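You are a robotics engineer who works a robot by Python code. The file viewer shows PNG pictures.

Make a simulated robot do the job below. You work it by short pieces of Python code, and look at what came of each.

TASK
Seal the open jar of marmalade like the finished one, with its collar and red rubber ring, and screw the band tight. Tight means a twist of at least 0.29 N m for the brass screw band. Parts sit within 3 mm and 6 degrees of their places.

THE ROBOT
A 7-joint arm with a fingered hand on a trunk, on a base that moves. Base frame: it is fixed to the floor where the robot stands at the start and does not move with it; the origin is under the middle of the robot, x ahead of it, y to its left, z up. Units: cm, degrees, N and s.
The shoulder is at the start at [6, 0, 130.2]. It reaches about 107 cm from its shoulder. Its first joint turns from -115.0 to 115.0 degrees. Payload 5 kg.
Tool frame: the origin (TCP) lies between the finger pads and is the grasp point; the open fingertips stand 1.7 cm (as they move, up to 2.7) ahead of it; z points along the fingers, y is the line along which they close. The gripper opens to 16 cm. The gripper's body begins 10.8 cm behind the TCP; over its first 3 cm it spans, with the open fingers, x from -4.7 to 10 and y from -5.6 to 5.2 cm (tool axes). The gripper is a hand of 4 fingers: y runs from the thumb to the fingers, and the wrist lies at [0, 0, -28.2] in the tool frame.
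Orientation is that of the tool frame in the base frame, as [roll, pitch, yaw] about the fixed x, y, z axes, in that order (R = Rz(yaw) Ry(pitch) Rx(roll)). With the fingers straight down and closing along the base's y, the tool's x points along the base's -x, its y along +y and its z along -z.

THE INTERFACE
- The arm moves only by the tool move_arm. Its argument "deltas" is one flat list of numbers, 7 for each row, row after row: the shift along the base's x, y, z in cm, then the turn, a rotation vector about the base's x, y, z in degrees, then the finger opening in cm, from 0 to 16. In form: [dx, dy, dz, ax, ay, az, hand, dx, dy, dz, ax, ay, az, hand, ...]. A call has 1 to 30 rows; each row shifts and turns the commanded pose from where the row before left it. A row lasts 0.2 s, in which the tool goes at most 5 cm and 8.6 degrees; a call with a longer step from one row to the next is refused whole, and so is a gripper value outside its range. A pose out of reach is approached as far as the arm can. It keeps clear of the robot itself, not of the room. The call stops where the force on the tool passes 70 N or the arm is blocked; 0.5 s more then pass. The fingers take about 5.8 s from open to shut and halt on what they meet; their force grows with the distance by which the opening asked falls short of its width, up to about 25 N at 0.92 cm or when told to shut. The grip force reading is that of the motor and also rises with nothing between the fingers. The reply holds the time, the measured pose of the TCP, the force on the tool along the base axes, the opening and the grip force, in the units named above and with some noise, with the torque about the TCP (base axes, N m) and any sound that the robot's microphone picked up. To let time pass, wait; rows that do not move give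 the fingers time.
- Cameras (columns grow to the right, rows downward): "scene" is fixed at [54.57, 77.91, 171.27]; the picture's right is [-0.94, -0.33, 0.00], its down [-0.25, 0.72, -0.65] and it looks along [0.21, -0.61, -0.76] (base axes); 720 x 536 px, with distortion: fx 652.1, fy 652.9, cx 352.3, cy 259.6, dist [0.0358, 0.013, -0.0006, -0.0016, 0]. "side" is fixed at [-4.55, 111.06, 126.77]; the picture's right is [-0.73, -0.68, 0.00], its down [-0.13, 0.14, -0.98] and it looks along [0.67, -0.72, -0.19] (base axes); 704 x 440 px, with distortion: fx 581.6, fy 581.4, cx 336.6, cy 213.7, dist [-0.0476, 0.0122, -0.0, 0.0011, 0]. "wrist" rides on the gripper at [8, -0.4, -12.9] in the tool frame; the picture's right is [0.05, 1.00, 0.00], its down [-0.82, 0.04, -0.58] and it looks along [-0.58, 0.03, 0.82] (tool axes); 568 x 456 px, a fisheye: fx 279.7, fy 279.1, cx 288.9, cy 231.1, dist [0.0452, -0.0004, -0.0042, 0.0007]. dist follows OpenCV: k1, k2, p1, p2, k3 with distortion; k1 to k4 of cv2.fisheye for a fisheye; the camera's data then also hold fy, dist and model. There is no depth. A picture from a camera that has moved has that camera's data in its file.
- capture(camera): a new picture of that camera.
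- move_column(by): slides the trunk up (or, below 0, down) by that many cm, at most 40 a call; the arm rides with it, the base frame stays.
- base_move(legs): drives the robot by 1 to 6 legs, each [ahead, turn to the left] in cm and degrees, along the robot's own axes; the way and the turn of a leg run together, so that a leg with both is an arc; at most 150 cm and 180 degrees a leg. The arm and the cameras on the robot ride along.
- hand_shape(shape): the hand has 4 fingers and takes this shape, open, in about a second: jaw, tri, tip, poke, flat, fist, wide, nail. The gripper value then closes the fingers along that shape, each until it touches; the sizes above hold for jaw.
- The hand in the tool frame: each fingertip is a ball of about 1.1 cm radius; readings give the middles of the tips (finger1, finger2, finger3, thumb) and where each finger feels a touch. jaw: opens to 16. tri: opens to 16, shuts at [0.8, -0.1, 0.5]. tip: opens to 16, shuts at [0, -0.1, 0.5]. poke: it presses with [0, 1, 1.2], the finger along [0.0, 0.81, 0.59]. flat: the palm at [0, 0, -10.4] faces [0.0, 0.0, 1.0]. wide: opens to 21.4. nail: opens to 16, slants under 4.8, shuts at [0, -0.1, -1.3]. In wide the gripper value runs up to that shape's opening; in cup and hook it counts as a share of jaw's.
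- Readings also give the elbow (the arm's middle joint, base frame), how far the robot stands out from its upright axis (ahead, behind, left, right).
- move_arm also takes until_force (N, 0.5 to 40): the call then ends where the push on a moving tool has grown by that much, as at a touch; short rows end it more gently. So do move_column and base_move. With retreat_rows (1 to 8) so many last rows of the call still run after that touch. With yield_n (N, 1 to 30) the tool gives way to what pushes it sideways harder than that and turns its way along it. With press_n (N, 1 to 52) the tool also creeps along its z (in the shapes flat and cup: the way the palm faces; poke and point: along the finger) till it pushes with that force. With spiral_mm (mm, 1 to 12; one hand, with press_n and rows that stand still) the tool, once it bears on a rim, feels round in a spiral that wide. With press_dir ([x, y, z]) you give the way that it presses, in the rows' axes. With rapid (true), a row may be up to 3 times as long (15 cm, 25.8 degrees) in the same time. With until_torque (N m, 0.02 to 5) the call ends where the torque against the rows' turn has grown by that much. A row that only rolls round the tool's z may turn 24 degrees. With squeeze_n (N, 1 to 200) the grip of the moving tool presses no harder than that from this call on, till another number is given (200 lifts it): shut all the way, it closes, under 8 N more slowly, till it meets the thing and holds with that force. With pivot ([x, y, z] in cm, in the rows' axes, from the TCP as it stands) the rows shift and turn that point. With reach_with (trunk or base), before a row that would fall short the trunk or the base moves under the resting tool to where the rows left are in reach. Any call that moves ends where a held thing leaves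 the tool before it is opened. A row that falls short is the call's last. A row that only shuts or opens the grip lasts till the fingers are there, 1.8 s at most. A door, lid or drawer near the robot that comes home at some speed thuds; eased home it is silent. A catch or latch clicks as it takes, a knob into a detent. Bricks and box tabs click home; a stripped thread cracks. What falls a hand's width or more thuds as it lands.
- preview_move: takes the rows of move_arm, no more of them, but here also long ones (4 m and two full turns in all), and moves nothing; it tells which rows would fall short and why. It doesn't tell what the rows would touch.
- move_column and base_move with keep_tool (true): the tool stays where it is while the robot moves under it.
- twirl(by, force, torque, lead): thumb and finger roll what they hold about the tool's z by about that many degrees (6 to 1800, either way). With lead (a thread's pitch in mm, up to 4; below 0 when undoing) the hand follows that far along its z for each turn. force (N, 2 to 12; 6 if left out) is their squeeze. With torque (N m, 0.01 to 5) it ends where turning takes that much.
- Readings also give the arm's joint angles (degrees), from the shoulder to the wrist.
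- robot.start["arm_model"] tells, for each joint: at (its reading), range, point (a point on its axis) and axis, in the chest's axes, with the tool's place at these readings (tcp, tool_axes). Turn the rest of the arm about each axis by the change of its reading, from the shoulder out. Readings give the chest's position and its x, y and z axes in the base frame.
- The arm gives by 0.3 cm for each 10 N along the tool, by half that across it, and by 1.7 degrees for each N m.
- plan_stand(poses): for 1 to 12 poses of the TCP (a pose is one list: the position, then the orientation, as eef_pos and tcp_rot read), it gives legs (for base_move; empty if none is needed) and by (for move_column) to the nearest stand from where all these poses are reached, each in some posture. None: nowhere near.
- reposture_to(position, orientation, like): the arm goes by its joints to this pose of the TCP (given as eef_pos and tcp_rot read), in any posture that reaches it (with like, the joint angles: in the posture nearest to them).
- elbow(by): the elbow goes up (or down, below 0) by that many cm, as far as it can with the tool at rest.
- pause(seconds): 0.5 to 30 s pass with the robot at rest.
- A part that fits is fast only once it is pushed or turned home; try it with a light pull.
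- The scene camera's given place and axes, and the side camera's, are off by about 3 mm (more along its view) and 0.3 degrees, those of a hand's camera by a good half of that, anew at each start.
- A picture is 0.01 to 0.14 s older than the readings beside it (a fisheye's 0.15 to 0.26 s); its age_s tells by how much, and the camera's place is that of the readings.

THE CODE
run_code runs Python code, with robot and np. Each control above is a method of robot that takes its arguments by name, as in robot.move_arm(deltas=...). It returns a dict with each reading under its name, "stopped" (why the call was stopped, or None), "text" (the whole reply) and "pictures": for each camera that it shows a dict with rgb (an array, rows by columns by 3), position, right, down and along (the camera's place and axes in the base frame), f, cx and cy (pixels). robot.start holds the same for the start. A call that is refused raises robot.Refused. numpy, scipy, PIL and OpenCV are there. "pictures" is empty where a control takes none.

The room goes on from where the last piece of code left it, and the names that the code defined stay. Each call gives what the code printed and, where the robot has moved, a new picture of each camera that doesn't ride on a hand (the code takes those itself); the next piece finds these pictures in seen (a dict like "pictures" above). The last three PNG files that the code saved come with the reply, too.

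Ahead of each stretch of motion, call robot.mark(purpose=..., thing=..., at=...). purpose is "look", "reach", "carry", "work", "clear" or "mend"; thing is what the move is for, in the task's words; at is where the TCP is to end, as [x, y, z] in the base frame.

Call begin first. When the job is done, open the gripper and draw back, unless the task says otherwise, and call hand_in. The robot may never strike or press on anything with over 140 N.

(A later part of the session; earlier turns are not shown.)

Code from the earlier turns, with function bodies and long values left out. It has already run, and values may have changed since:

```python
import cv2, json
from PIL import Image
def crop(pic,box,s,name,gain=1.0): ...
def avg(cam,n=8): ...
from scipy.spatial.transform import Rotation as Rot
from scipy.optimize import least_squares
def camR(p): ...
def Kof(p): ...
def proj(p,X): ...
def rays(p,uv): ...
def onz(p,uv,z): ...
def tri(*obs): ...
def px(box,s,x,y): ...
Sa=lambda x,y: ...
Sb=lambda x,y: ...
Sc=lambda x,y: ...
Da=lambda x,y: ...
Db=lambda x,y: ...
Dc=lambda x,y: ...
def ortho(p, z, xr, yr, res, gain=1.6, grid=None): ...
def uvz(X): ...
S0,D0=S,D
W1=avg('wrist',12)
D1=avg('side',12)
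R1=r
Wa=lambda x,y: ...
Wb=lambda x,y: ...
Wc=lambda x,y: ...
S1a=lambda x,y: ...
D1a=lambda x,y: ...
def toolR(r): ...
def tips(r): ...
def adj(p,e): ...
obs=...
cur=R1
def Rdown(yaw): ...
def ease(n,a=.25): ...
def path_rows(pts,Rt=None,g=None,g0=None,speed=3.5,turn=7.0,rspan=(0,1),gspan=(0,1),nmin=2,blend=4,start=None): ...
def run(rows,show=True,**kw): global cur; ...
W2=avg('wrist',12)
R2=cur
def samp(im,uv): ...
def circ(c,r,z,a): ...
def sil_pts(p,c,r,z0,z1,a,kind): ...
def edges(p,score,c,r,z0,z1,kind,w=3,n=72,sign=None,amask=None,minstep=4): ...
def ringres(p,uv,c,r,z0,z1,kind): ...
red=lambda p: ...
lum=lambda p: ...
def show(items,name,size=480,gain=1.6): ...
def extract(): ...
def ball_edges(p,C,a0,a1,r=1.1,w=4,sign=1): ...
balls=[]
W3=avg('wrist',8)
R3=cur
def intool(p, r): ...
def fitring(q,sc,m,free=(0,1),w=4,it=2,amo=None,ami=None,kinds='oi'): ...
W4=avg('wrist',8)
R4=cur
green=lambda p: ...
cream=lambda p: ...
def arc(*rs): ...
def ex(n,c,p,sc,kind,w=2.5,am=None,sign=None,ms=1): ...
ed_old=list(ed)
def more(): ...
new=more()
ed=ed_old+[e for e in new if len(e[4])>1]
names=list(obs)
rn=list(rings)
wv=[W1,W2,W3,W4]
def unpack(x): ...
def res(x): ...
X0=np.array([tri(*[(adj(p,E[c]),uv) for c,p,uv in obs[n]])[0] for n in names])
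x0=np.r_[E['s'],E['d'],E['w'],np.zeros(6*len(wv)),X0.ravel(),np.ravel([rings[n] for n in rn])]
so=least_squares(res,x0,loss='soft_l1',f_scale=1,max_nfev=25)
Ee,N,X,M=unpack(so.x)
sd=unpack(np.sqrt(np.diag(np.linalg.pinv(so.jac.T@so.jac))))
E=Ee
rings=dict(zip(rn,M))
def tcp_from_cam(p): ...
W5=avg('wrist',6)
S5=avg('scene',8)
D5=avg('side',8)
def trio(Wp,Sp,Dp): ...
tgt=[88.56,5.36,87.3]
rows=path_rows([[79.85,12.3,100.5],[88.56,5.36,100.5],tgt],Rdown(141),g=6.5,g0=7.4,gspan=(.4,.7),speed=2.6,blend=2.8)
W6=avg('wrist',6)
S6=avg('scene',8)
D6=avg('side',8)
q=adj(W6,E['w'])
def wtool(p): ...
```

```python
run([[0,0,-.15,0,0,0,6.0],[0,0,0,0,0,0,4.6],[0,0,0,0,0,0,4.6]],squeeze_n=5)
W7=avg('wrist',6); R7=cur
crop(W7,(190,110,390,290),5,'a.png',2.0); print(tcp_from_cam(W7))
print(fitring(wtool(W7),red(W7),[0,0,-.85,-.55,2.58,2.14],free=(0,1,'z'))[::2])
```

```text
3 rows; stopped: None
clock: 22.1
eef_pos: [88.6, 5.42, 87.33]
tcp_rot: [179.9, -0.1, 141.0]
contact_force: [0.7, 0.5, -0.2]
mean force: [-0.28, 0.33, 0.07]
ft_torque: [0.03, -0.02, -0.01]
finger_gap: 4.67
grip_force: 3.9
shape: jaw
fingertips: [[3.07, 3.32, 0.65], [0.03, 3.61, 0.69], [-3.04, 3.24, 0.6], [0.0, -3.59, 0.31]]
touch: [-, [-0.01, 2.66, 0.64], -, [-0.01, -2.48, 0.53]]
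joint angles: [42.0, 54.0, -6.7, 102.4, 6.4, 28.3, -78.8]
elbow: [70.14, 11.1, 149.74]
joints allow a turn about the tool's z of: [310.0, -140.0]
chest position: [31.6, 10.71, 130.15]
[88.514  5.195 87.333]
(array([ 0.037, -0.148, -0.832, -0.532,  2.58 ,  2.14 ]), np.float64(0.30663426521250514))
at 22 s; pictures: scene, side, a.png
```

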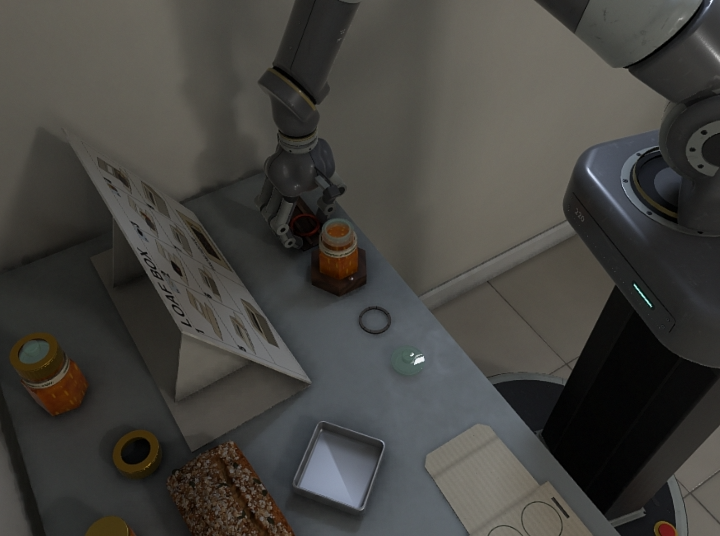

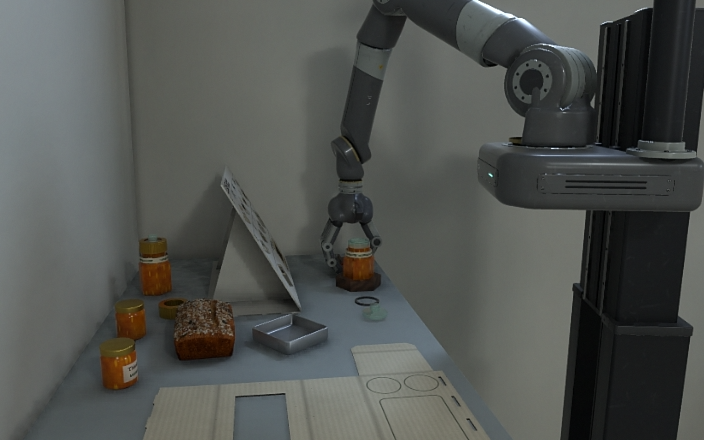

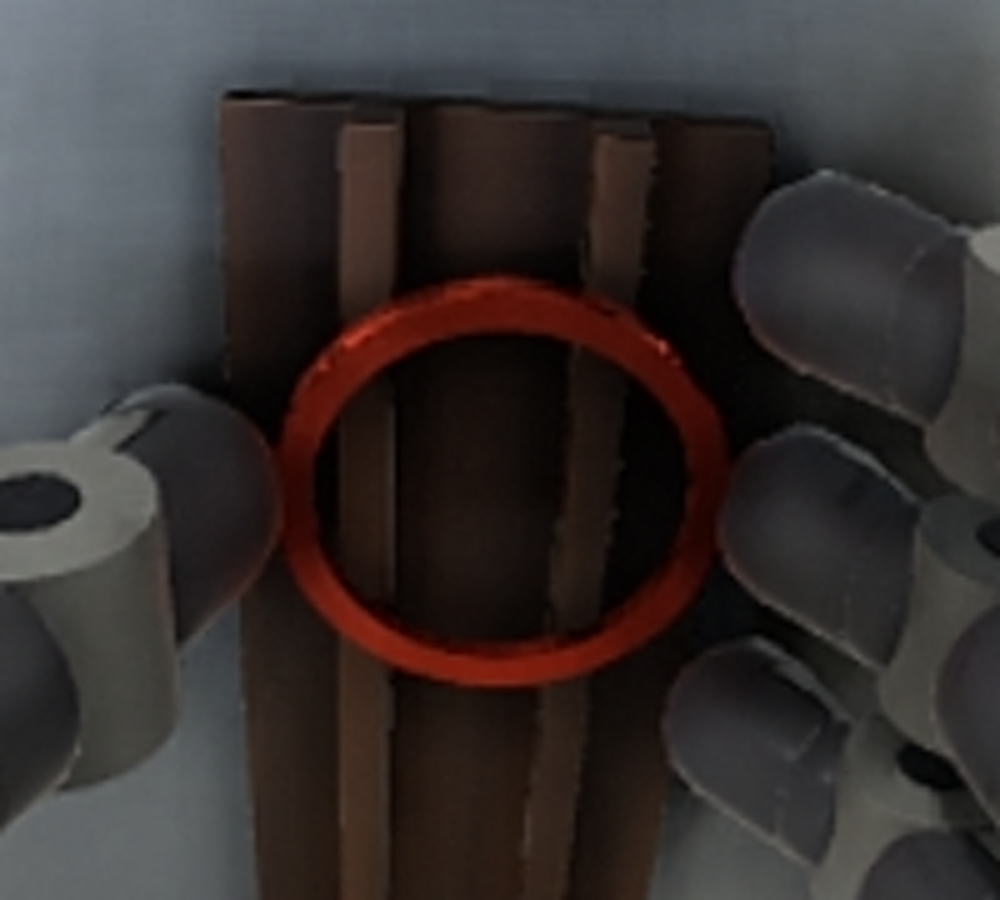

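```python
tgt=[79.84,12.3,97.3]
robot.mark(purpose='carry',thing='red rubber ring',at=tgt)
rows=path_rows([[88.6,5.4,99.6],[79.84,12.3,99.6],tgt],Rdown(141),g=4.6,speed=2.2,blend=2.5)
run(rows)
W8=avg('wrist',8); S8=avg('scene',10); D8=avg('side',10); R8=cur
trio(W8,S8,D8); print(tcp_from_cam(W8))
print(fitring(wtool(W8),red(W8),[0,0,-.85,-.55,2.58,2.14],free=(0,1,'z'))[::2])
```

```text
14 rows; stopped: None
clock: 25.4
eef_pos: [79.96, 12.4, 97.25]
tcp_rot: [179.9, -0.1, 141.0]
contact_force: [-0.3, -0.1, 0.4]
ft_torque: [-0.01, 0.0, 0.01]
finger_gap: 4.62
grip_force: 1.9
shape: jaw
fingertips: [[3.07, 3.32, 0.65], [0.03, 3.61, 0.69], [-3.02, 3.23, 0.52], [0.0, -3.59, 0.31]]
touch: [-, [0.04, 2.73, 0.64], -, [0.03, -2.48, 0.47]]
joint angles: [32.4, 34.0, -9.0, 123.5, 6.2, 27.1, -72.1]
elbow: [61.15, 16.32, 159.81]
joints allow a turn about the tool's z of: [310.0, -150.0]
chest position: [31.6, 10.71, 130.13]
[79.956 12.256 97.272]
(array([ 0.074, -0.126, -0.818, -0.518,  2.58 ,  2.14 ]), np.float64(0.22312456813517478))
at 25 s; pictures: scene, side, a.png, b.png
```

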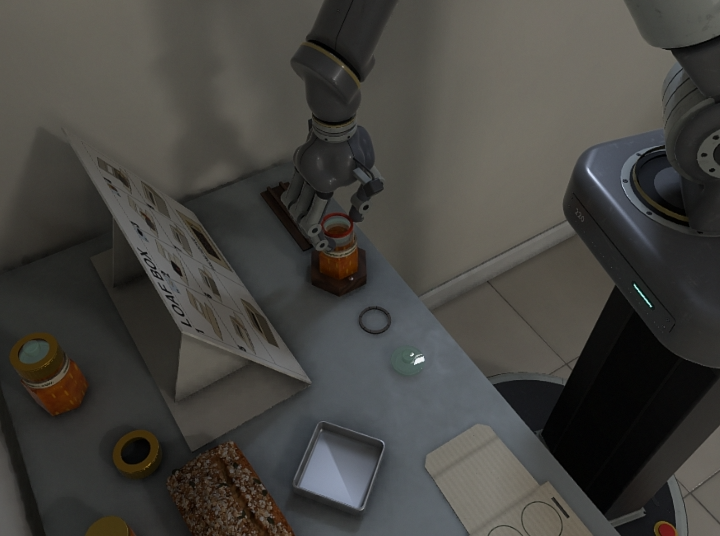

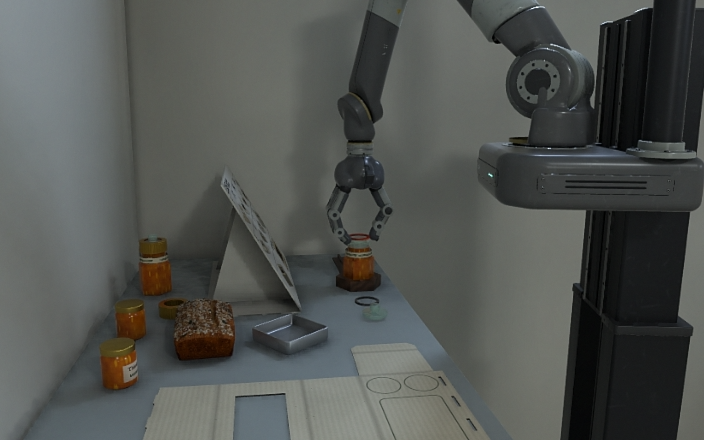

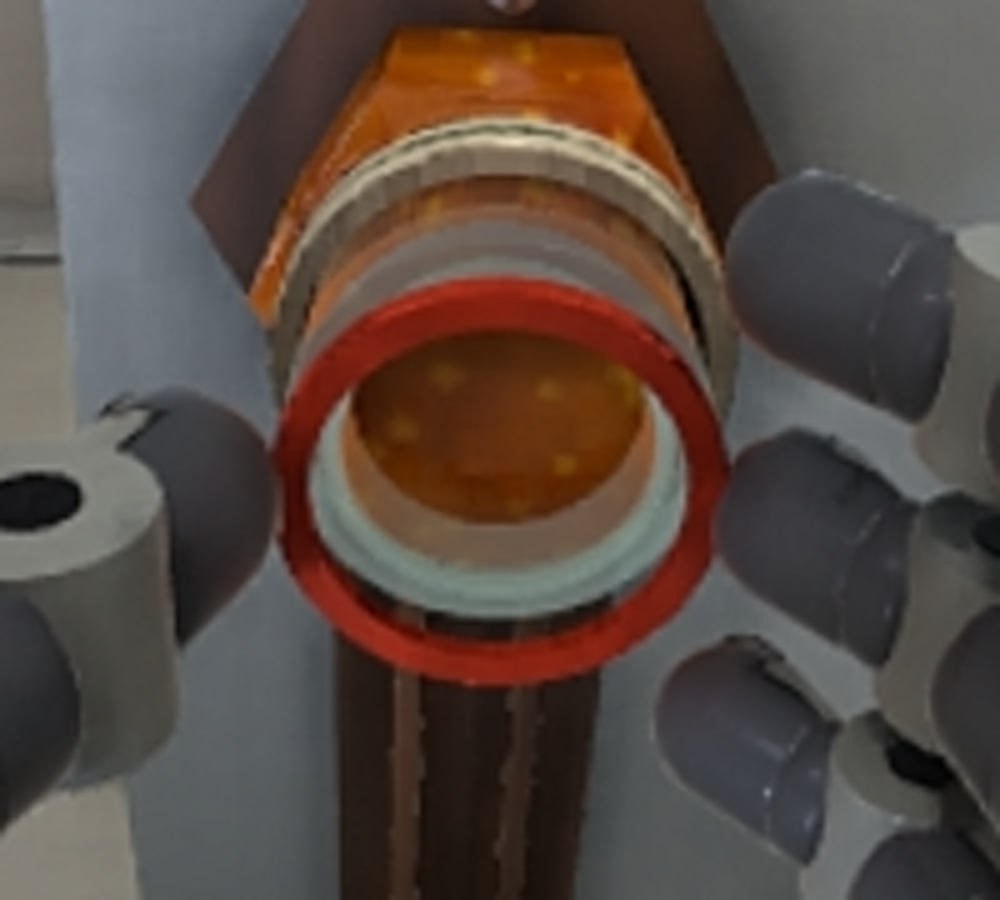

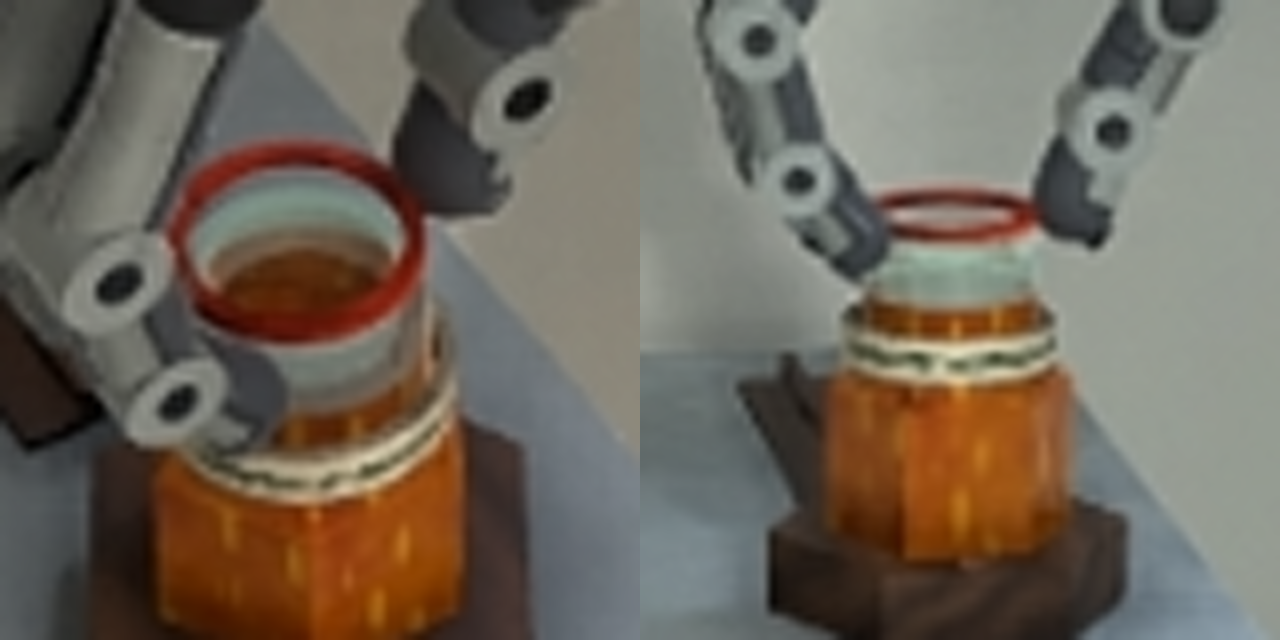

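```python
def neck_edges(q,m,spec):
    # m: x,y,zledge ; geometry G: neck r, neck low, lip ro, lip ri, lip h
    out=[]
    for name,sc,am,w in spec:
        r,z0,z1,k={'n':(G[0],m[2]-G[1],m[2],'o'),'lo':(G[2],m[2],m[2]+G[4],'o'),'li':(G[3],m[2],m[2]+G[4],'i'),'jam':(G[5],m[2]-G[6],m[2]-G[6]+.001,'i')}[name]
        out.append((name,edges(q,sc,m[:2],r,z0,z1,k,w,amask=am,minstep=1)))
    return out
def neck_res(q,m,es,G):
    o=[]
    for name,e in es:
        if len(e)<1: continue
        r,z0,z1,k={'n':(G[0],m[2]-G[1],m[2],'o'),'lo':(G[2],m[2],m[2]+G[4],'o'),'li':(G[3],m[2],m[2]+G[4],'i'),'jam':(G[5],m[2]-G[6],m[2]-G[6]+.001,'i')}[name]
        o.append(ringres(q,e,m[:2],r,z0,z1,k))
    return np.concatenate(o)
G=np.array([2.55,1.2,2.08,1.865,.3,1.865,1.2])
Bl=lambda p:p['rgb'][...,2]; Gr=lambda p:p['rgb'][...,1]
specs={5:(W5,[('n',Gr(W5),arc((100,125),(160,260)),4),('n',Bl(W5),arc((310,50)),4),('li',-red(W5),arc((260,100)),4),('lo',Gr(W5),arc((260,100)),3),('jam',Bl(W5),arc((125,235)),4)]),
4:(W4,[('n',Gr(W4),arc((95,265)),4),('n',Bl(W4),arc((340,20)),2),('li',-red(W4),arc((260,300),(60,100)),4),('lo',Gr(W4),arc((260,300),(60,100)),3),('jam',Bl(W4),arc((125,235)),4)]),
8:(W8,[('n',Gr(W8),arc((135,225)),3),('n',Bl(W8),arc((310,50)),4),('li',-red(W8),arc((260,290),(70,100)),3),('jam',Bl(W8),arc((125,235)),4)])}
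ms={5:np.array([0,-.1,2.15]),4:np.array([0,-.1,-2.6]),8:np.array([0.1,-.1,-1.75])}
for it in range(2):
    ES={k:neck_edges(wtool(p),ms[k],sp) for k,(p,sp) in specs.items()}
    def rs(x):
        return np.concatenate([neck_res(wtool(specs[k][0]),x[7+3*i:10+3*i],ES[k],x[:7]) for i,k in enumerate(ms)]+[[(x[9]-x[12]-4.78)/.1,(x[0]-2.55)/.03]])
    s=least_squares(rs,np.r_[G,np.ravel(list(ms.values()))],loss='soft_l1',f_scale=.3)
    G=s.x[:7]; ms={k:s.x[7+3*i:10+3*i] for i,k in enumerate(ms)}; print(G,ms,np.median(abs(s.fun)))
q=wtool(W8); m,es,e=fitring(q,red(W8),[0,-.1,-.85,-.55,2.58,2.14],free=(0,1,'z'),ami=arc((60,300)));print(m,e)
for e_,z in zip(es,(m[3],m[3])):
    A=onz(q,e_,z); print(A[:,1].min(),A[:,1].max())
show([(specs[k][0],[e for n,e in ES[k]]) for k in ms]+[(W8,es)],'a.png',600)
q=adj(S8,E['s']); print(fitring(q,red(S8),[79.9,12.4,96.45,96.75,2.58,2.14],free=(0,1),w=2,amo=arc((100,0)),ami=arc((200,20)))[::2])
q=adj(D8,E['d']); print(fitring(q,-Gr(D8),[79.9,12.4,96.45,96.75,2.58,2.14],free=(0,'z'),w=2,amo=arc((110,190),(260,10)),ami=arc((110,180),(270,0)))[::2])
```

```text
[2.555 1.385 2.11  1.902 0.221 1.871 1.247] {5: array([ 0.032, -0.139,  2.056]), 4: array([-0.074, -0.214, -2.643]), 8: array([-0.042, -0.13 , -2.026])} 0.23915399840653512
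[2.555 1.318 2.094 1.899 0.259 1.843 1.202] {5: array([ 0.093, -0.14 ,  2.115]), 4: array([-0.037, -0.212, -2.588]), 8: array([-0.254, -0.134, -2.324])} 0.29723582709531887
[ 0.073 -0.124 -0.819 -0.519  2.58   2.14 ] 0.267742201689831
-2.640757186107014 2.3681954699024157
-2.2149706315968722 1.9956936725283387
(array([79.937, 12.426, 96.45 , 96.75 ,  2.58 ,  2.14 ]), np.float64(0.1314302775124097))
(array([80.088, 12.4  , 96.285, 96.585,  2.58 ,  2.14 ]), np.float64(0.4535057124826195))
at 25 s; pictures: a.png
```

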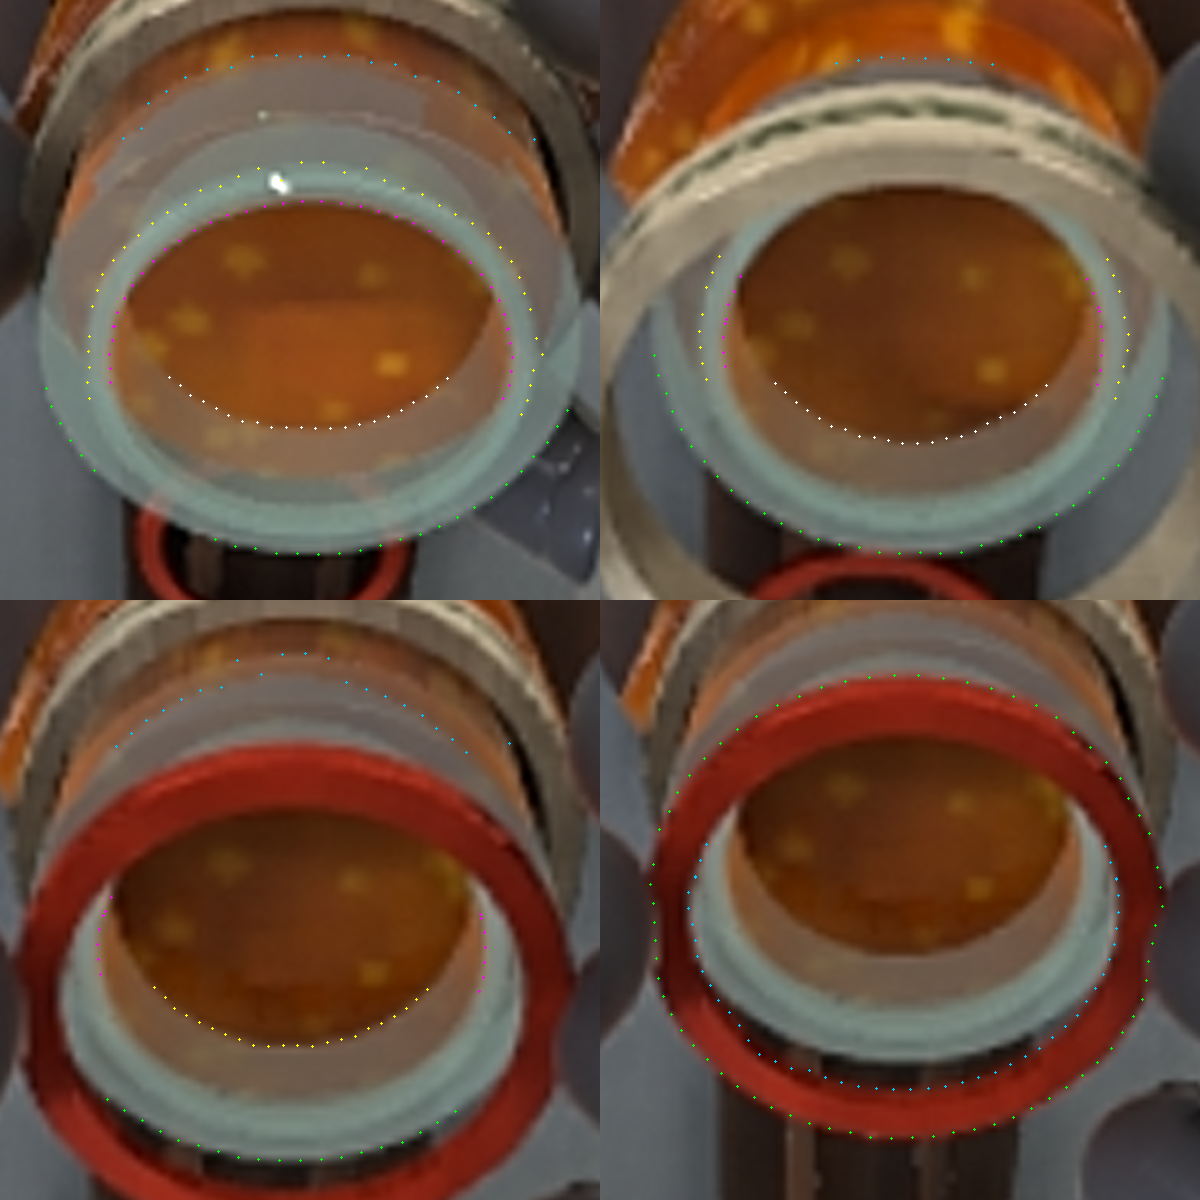

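```python
es8=[ES[8][i] for i in (0,2,3)]
for z in (-1.7,-1.8,-1.9):
    s=least_squares(lambda x:neck_res(wtool(W8),np.r_[x,z],es8,G),[0,0],loss='soft_l1',f_scale=.3); print(z,s.x,np.median(abs(s.fun)))
```

```text
-1.7 [ 0.183 -0.115] 0.31326943857498246
-1.8 [ 0.113 -0.119] 0.20613549391683825
-1.9 [ 0.044 -0.122] 0.169623086119803
at 25 s; pictures: none, as the robot has not moved
```

```python
robot.mark(purpose='carry',thing='red rubber ring',at=[79.95,12.38,96.22])
run([[0,0,-.25,0,0,0,4.6]]*2+[[0,0,-.14,0,0,0,4.6]]*4,until_force=2.0)
W9=avg('wrist',8); S9=avg('scene',10); D9=avg('side',10); R9=cur
trio(W9,S9,D9); print(tcp_from_cam(W9))
print(fitring(wtool(W9),red(W9),[0,-.1,-.85,-.55,2.58,2.14],free=(0,1,'z'))[::2])
```

```text
6 rows; stopped: stopped in row 5: the force on the tool changed by as much as was asked; the commanded pose now lies on the row's line, as far along as the tool got
clock: 26.8
eef_pos: [79.92, 12.23, 96.66]
tcp_rot: [179.9, -0.1, 141.0]
contact_force: [-0.1, 0.1, 0.2]
ft_torque: [0.0, 0.04, 0.05]
finger_gap: 4.73
grip_force: 1.5
shape: jaw
fingertips: [[3.07, 3.32, 0.65], [0.02, 3.58, 0.54], [-2.93, 3.31, 0.61], [0.0, -3.59, 0.31]]
touch: [-, [-0.06, 2.69, 0.57], -, [0.13, -2.45, 0.54]]
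joint angles: [32.8, 34.9, -8.7, 123.3, 6.6, 26.2, -72.1]
elbow: [61.75, 15.78, 159.75]
joints allow a turn about the tool's z of: [310.0, -150.0]
chest position: [31.59, 10.71, 130.13]
stopped in row 5: the force on the tool changed by as much as was asked; the commanded pose now lies on the row's line, as far along as the tool got
[80.02  12.151 96.767]
(array([-0.022, -0.119, -1.009, -0.709,  2.58 ,  2.14 ]), np.float64(0.3500361437623396))
at 27 s; pictures: scene, side, a.png, b.png
```

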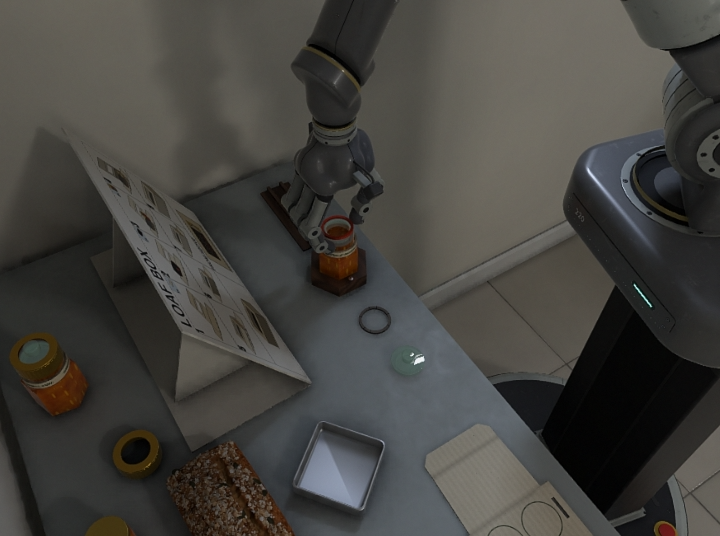

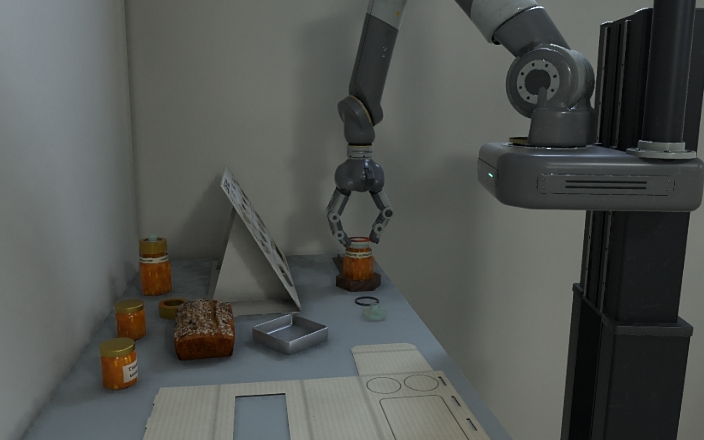

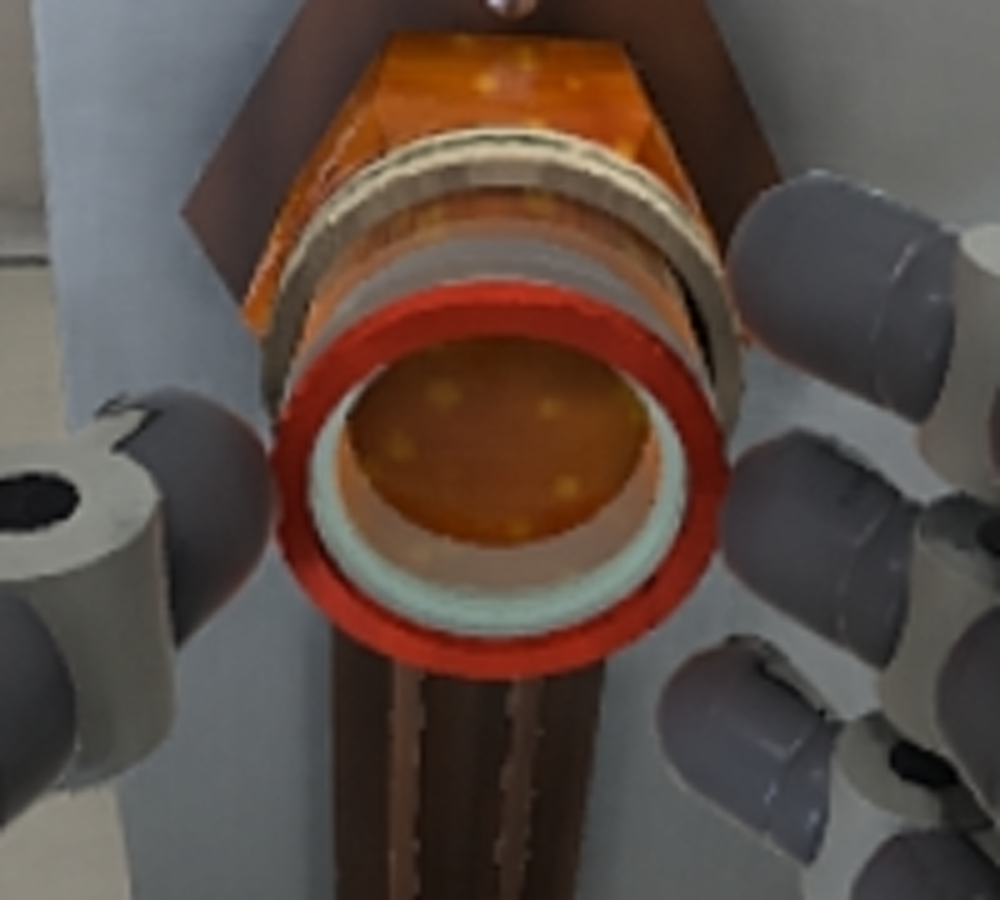

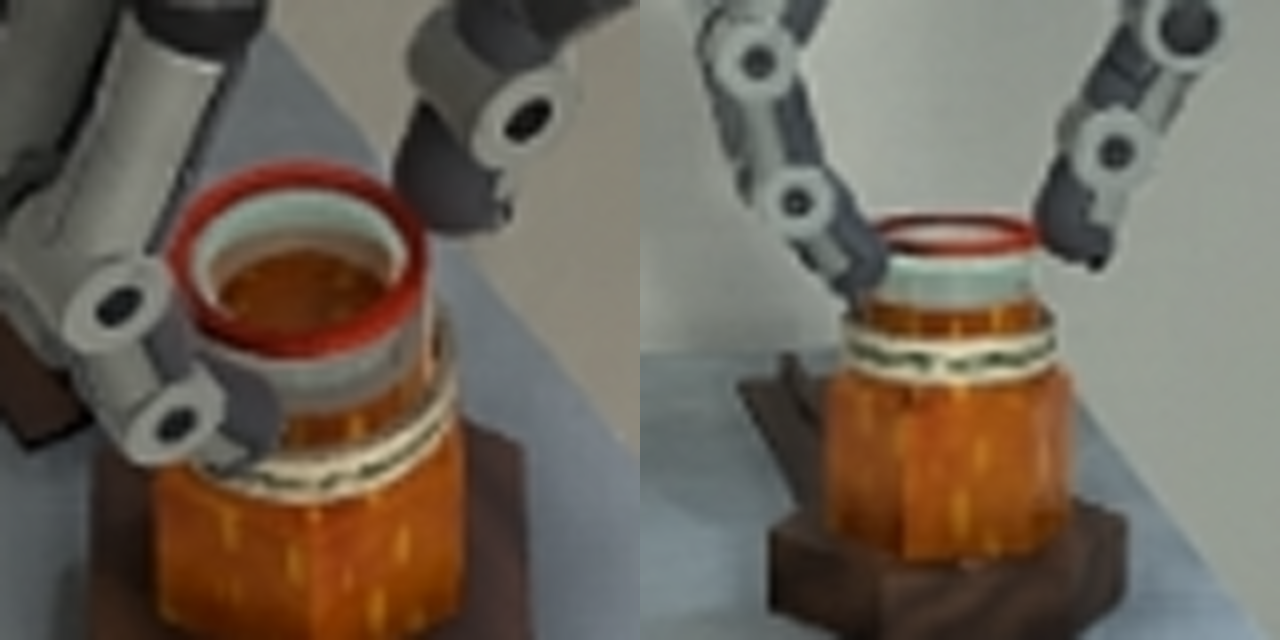

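```python
q=wtool(W9)
es9=neck_edges(q,np.array([.15,-.12,-1.3]),[('li',-red(W9),arc((255,285),(75,105)),3),('jam',Bl(W9),arc((125,235)),4)])
for z in (-1.2,-1.3,-1.4):
    s=least_squares(lambda x:neck_res(q,np.r_[x,z],es9,G),[0,0],loss='soft_l1',f_scale=.3); print(z,s.x,np.median(abs(s.fun)))
def tiltcam(q,c,t):
    Rm=Rot.from_rotvec(np.radians([t[0],t[1],0])).as_matrix().T; o=dict(q); o['position']=Rm@(q['position']-c)
    for k in('right','down','along'): o[k]=Rm@q[k]
    return o
for p in (W7,W8,W9):
    q=wtool(p); m,es,e=fitring(q,red(p)-Gr(p)*1.0,[0,-.1,-.85,-.55,2.58,2.14],free=(0,1,'z'))
    def rs(x):
        o=tiltcam(q,np.r_[x[:2],-.68],x[2:4]); out=[]
        for e_,r_,k in zip(es,(2.58,2.14),'oi'):
            A=onz(o,e_,0); th=np.arctan2(A[:,1],A[:,0]); out.append(ringres(o,e_,np.zeros(2),r_+x[4]*np.cos(2*th)+x[5+(k=='i')],-.15,.15,k))
        return np.concatenate(out+[[(x[4]-.045)/.002]])
    s=least_squares(rs,np.zeros(7),loss='soft_l1',f_scale=.3); print(s.x,np.median(abs(s.fun)))
q=adj(S9,E['s']); print(fitring(q,red(S9),[79.9,12.4,95.9,96.2,2.58,2.14],free=(0,1),w=2,amo=arc((100,0)),ami=arc((200,20)))[::2])
show([(W9,[e for n,e in es9]+es)],'a.png',900)
```

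```text
-1.2 [ 0.129 -0.121] 0.22584815573718386
-1.3 [ 0.064 -0.123] 0.2208181169817982
-1.4 [-0.001 -0.126] 0.3059152322962979
[-0.04  -0.152  0.962 -2.759  0.045  0.029  0.059] 0.6380165496211898
[ 0.054 -0.131  0.026 -2.704  0.045  0.026  0.042] 0.28562001263394904
[ 0.045 -0.121  0.245 -5.188  0.045  0.034  0.052] 0.23152364842324938
(array([79.906, 12.426, 95.9  , 96.2  ,  2.58 ,  2.14 ]), np.float64(0.21215306716746152))
at 27 s; pictures: a.png
```

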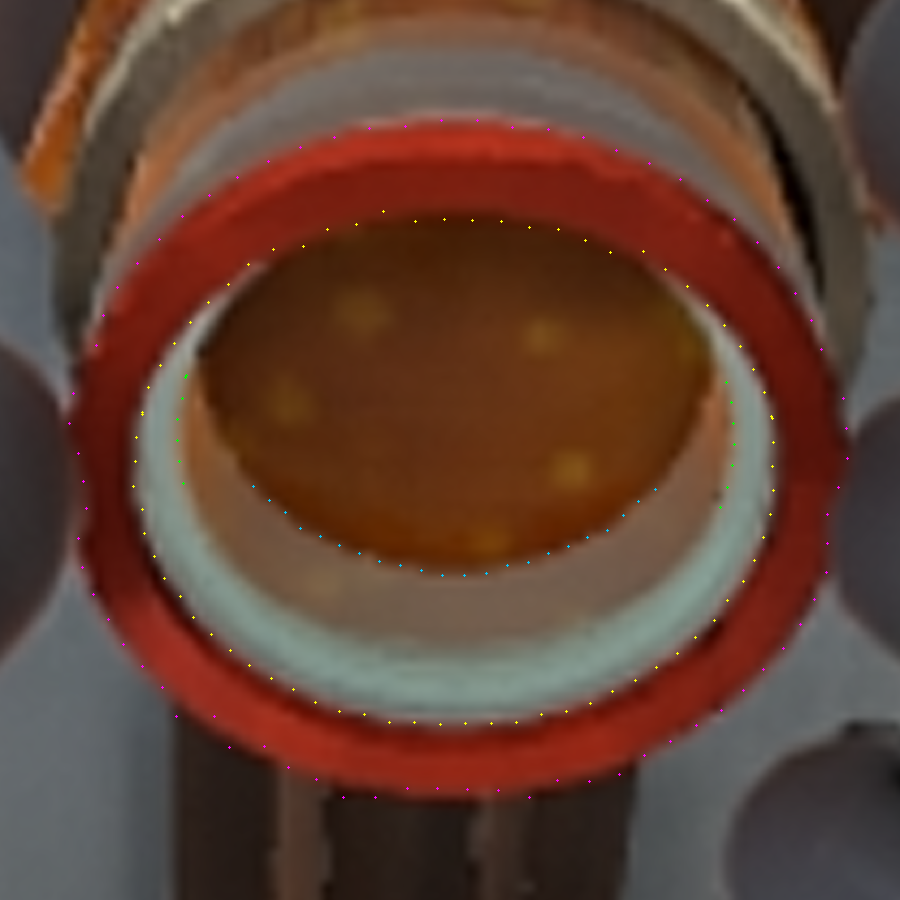

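```python
robot.mark(purpose='work',thing='red rubber ring',at=[79.88,12.27,96.27])
run([[-.045,.035,-.1,0,0,0,4.6]]+[[0,0,-.105,0,0,0,4.6]]*3)
W10=avg('wrist',8); S10=avg('scene',10); D10=avg('side',10); R10=cur
trio(W10,S10,D10); print(tcp_from_cam(W10))
print(fitring(wtool(W10),red(W10),[0,-.1,-.85,-.55,2.58,2.14],free=(0,1,'z'))[::2])
```

```text
4 rows; stopped: None
clock: 28.1
eef_pos: [79.9, 12.35, 96.27]
tcp_rot: [179.9, -0.1, 141.0]
contact_force: [-0.6, -0.3, 2.9]
ft_torque: [0.03, -0.06, -0.01]
finger_gap: 4.58
grip_force: 2.3
shape: jaw
fingertips: [[2.99, 3.2, 0.59], [0.04, 3.58, 0.65], [-2.93, 3.23, 0.59], [0.0, -3.59, 0.31]]
touch: [-, [0.07, 2.62, 0.58], -, [0.09, -2.47, 0.42]]
joint angles: [32.9, 35.4, -8.4, 123.3, 6.8, 25.7, -72.1]
elbow: [61.6, 15.72, 159.34]
joints allow a turn about the tool's z of: [310.0, -150.0]
chest position: [31.57, 10.71, 130.13]
[79.804 12.202 96.326]
(array([ 0.003, -0.128, -0.621, -0.321,  2.58 ,  2.14 ]), np.float64(0.29112183574710815))
at 28 s; pictures: scene, side, a.png, b.png
```

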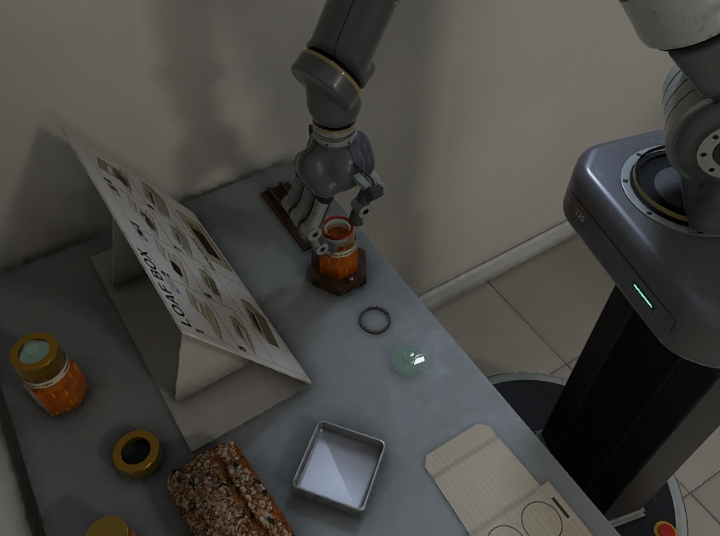

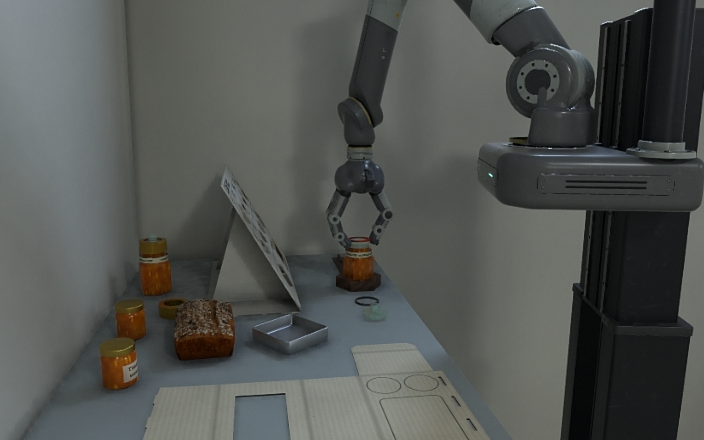

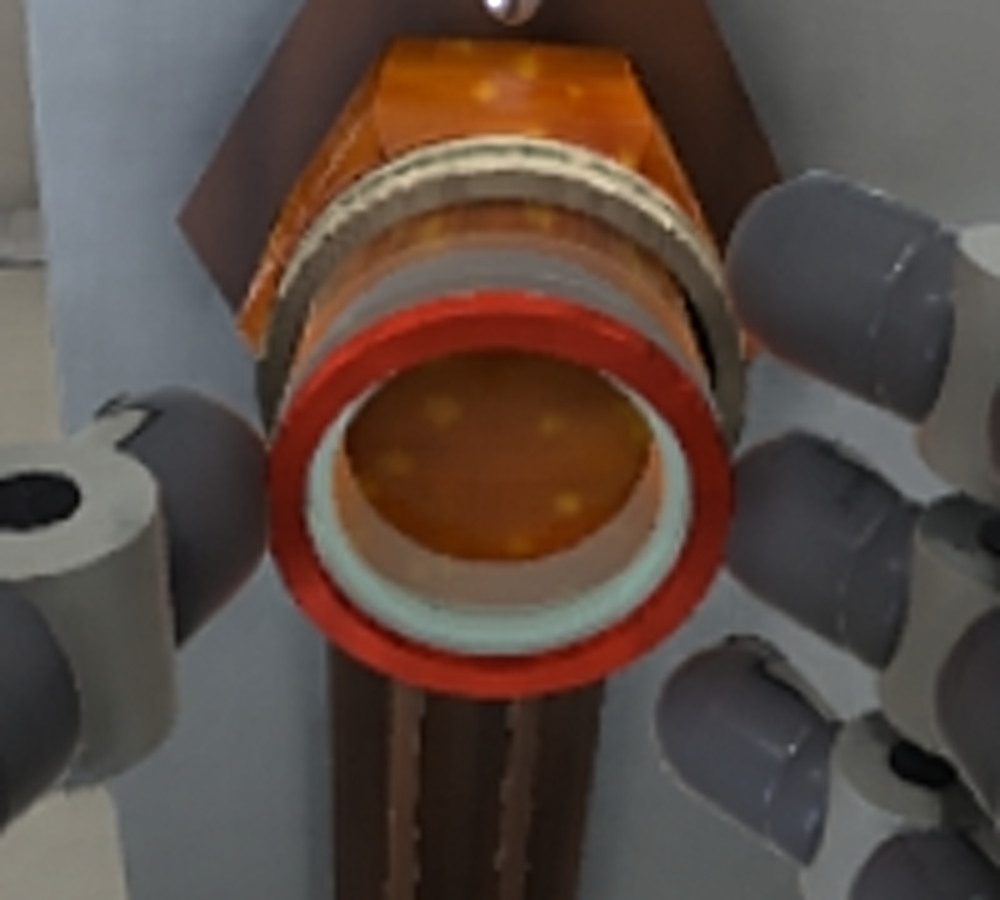

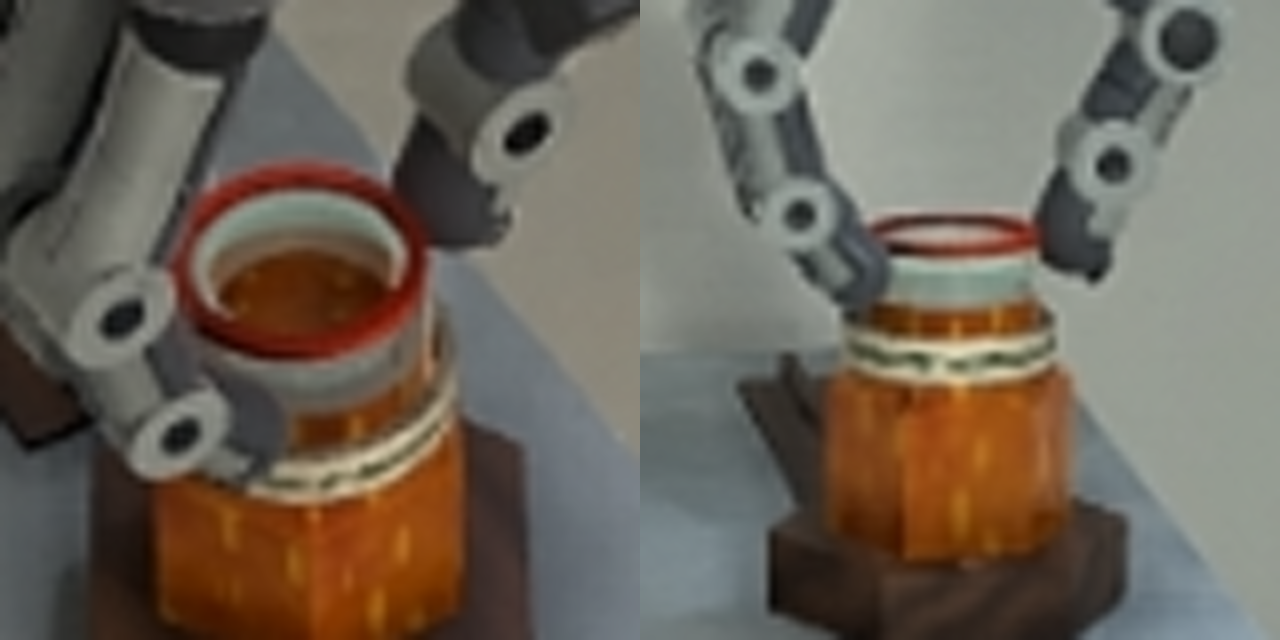

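```python
q=wtool(W10)
es10=neck_edges(q,np.array([.12,-.12,-.85]),[('li',-red(W10),arc((255,285),(75,105)),3),('jam',Bl(W10),arc((125,235)),4),('n',Bl(W10)-.3*W10['rgb'][...,0],arc((325,35)),2)])
for z in (-.75,-.85,-.95):
    s=least_squares(lambda x:neck_res(q,np.r_[x,z],es10,G),[0,0],loss='soft_l1',f_scale=.3); print(z,s.x,np.median(abs(s.fun)))
def overlay(p,q,circs,box,s,gain=1.7):
    im=crop(p,box,s,'t.png',gain).copy()
    for c,r,z,col in circs:
        uv=proj(q,circ(c,r,z,np.linspace(0,2*np.pi,60,endpoint=False)))
        for u in (uv-box[:2]+.5)*s-.5: cv2.circle(im,(int(round(u[0])),int(round(u[1]))),1,col,-1)
    return im
J=rings['neck'][:2]
cs=[(J,2.55,95.5,(0,0,255)),(J,2.09,95.76,(0,255,0)),(J,2.55,94.25,(255,255,0))]
a=[overlay(p,adj(p,E['s']),cs,(317,210,357,250),15) for p in (S6,S10)]
b=[overlay(p,adj(p,E['d']),cs,(344,230,374,255),20) for p in (D6,D10)]
Image.fromarray(np.vstack([np.hstack(a),np.hstack(b)])).save('a.png')
def jc(c,z): return [(c,2.55,z,(0,0,255)),(c,2.09,z+.26,(0,255,0)),(c,1.9,z+.26,(255,0,255)),(c,2.55,z-1.3,(255,255,0))]
a=overlay(W5,wtool(W5),jc(ms[5][:2],ms[5][2]),(230,160,350,280),6); b=overlay(W10,wtool(W10),jc([.1,-.12],-.85),(230,140,350,260),6)
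Image.fromarray(np.hstack([a,b])).save('b.png')
import os; os.remove('t.png')
```

```text
-0.75 [ 0.172 -0.117] 0.24083475466532786
-0.85 [ 0.119 -0.121] 0.278037556707067
-0.95 [ 0.063 -0.124] 0.41697246434109353
at 28 s; pictures: a.png, b.png
```

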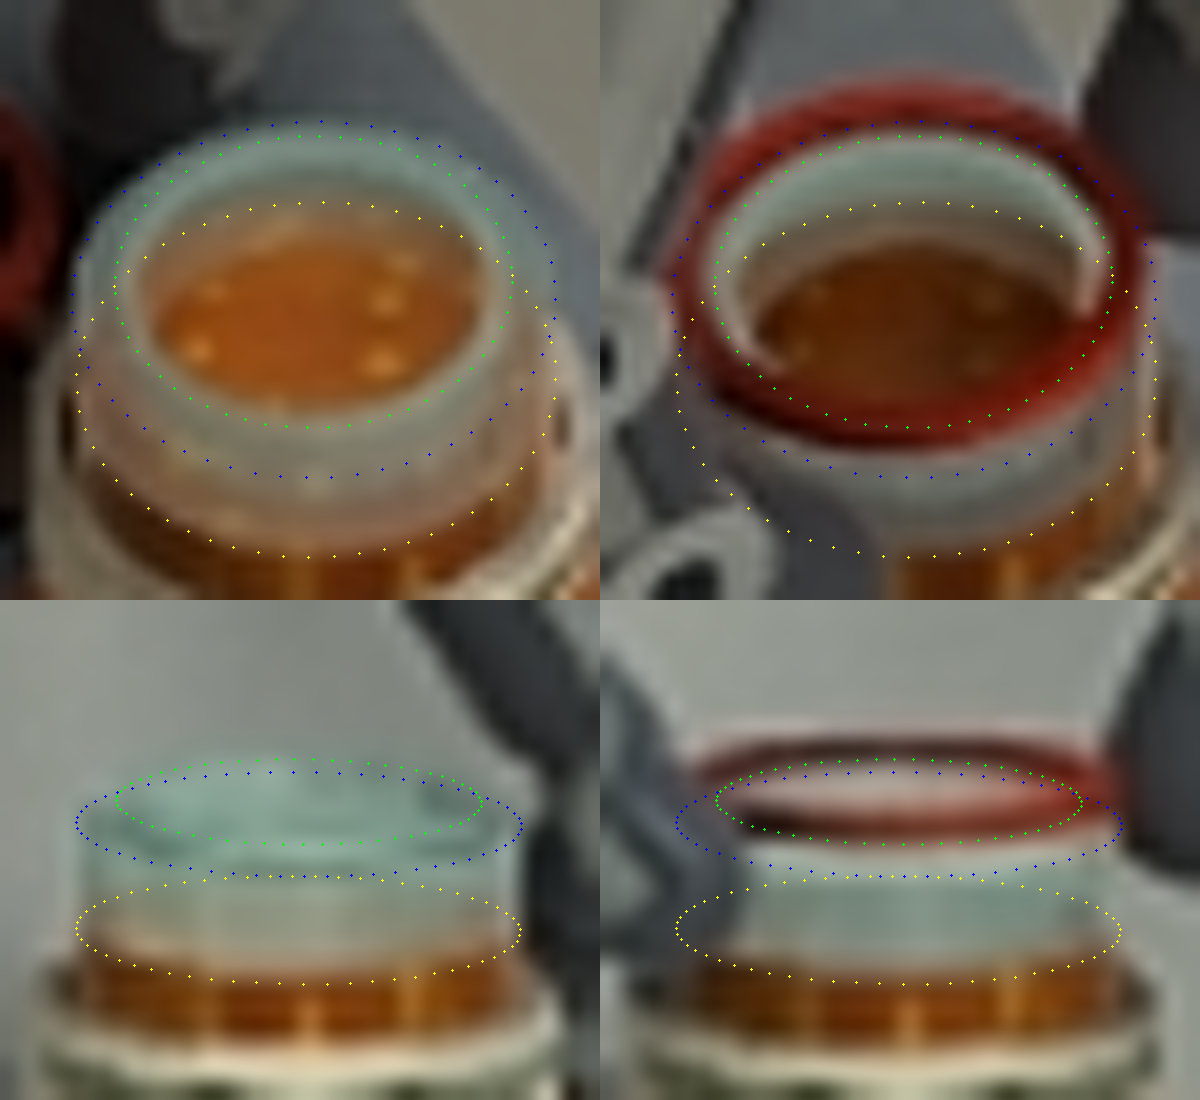

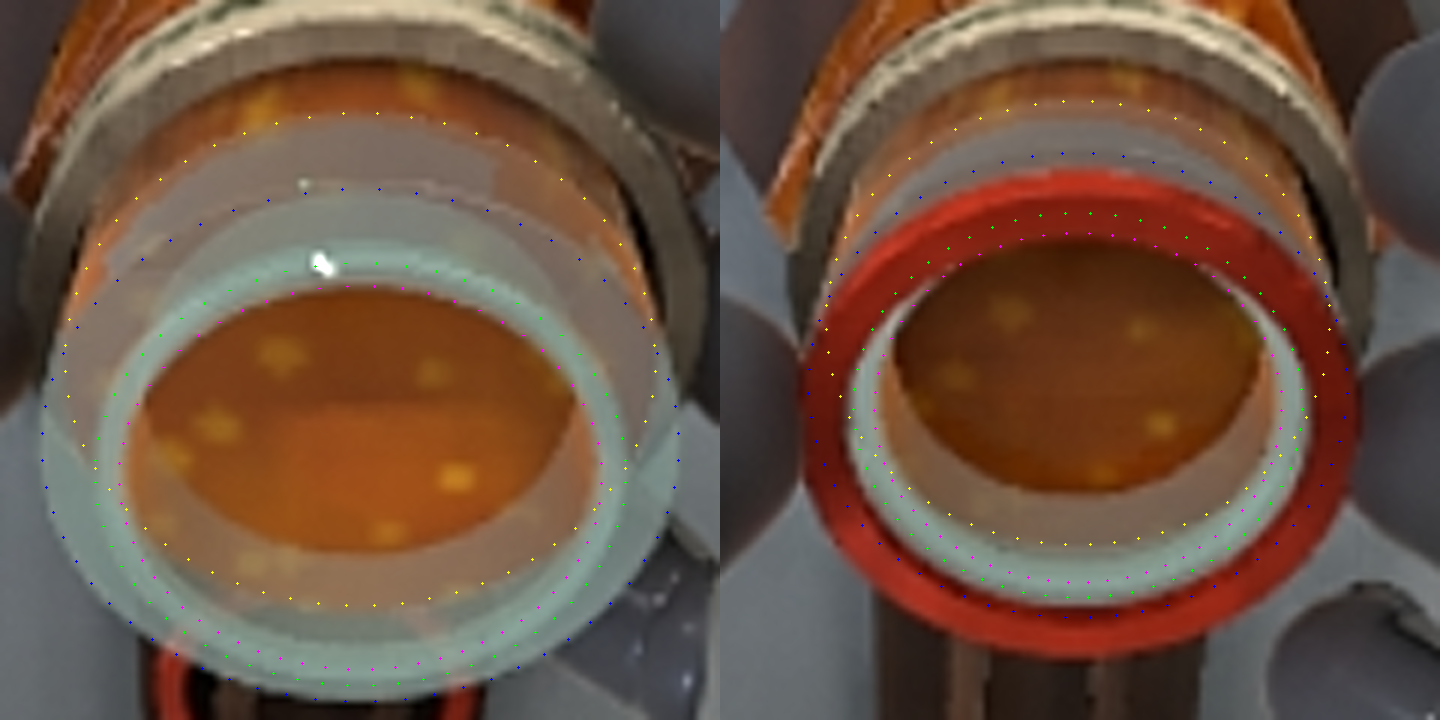

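```python
robot.mark(purpose='carry',thing='red rubber ring',at=[79.77,12.45,96.2])
run([[-.066,.054,.1,0,0,0,4.6],[-.066,.054,0,0,0,0,4.6],[0,0,-.1,0,0,0,4.6],[0,0,-.1,0,0,0,4.6]])
W11=avg('wrist',8); S11=avg('scene',10); D11=avg('side',10); R11=cur
def close3(Wp,Ss,Ds):
    crop(Wp,(220,130,360,270),7,'a.png',1.6)
    a=[crop(p,(317,210,357,250),15,'b.png',1.7) for p in Ss]; b=[crop(p,(344,230,374,255),20,'b.png',1.7) for p in Ds]
    Image.fromarray(np.vstack([np.hstack(a),np.hstack(b)])).save('b.png')
close3(W11,(S10,S11),(D10,D11)); print(tcp_from_cam(W11))
print(fitring(wtool(W11),red(W11),[0,-.1,-.65,-.35,2.58,2.14],free=(0,1,'z'))[::2])
```

```text
4 rows; stopped: None
clock: 29.1
eef_pos: [79.87, 12.49, 96.21]
tcp_rot: [179.9, -0.1, 141.0]
contact_force: [-1.1, 1.4, 2.7]
ft_torque: [-0.02, 0.04, -0.02]
finger_gap: 4.65
grip_force: 1.1
shape: jaw
fingertips: [[3.02, 3.35, 0.65], [0.04, 3.58, 0.65], [-3.06, 3.29, 0.63], [0.0, -3.59, 0.31]]
touch: [-, [0.08, 2.77, 0.59], -, [0.05, -2.54, 0.52]]
joint angles: [32.9, 35.4, -8.3, 123.5, 7.0, 25.3, -71.9]
elbow: [61.6, 15.72, 159.34]
joints allow a turn about the tool's z of: [310.0, -160.0]
chest position: [31.59, 10.71, 130.14]
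[79.822 12.365 96.143]
(array([ 0.093, -0.125, -0.532, -0.232,  2.58 ,  2.14 ]), np.float64(0.2768924322935123))
at 29 s; pictures: scene, side, a.png, b.png
```

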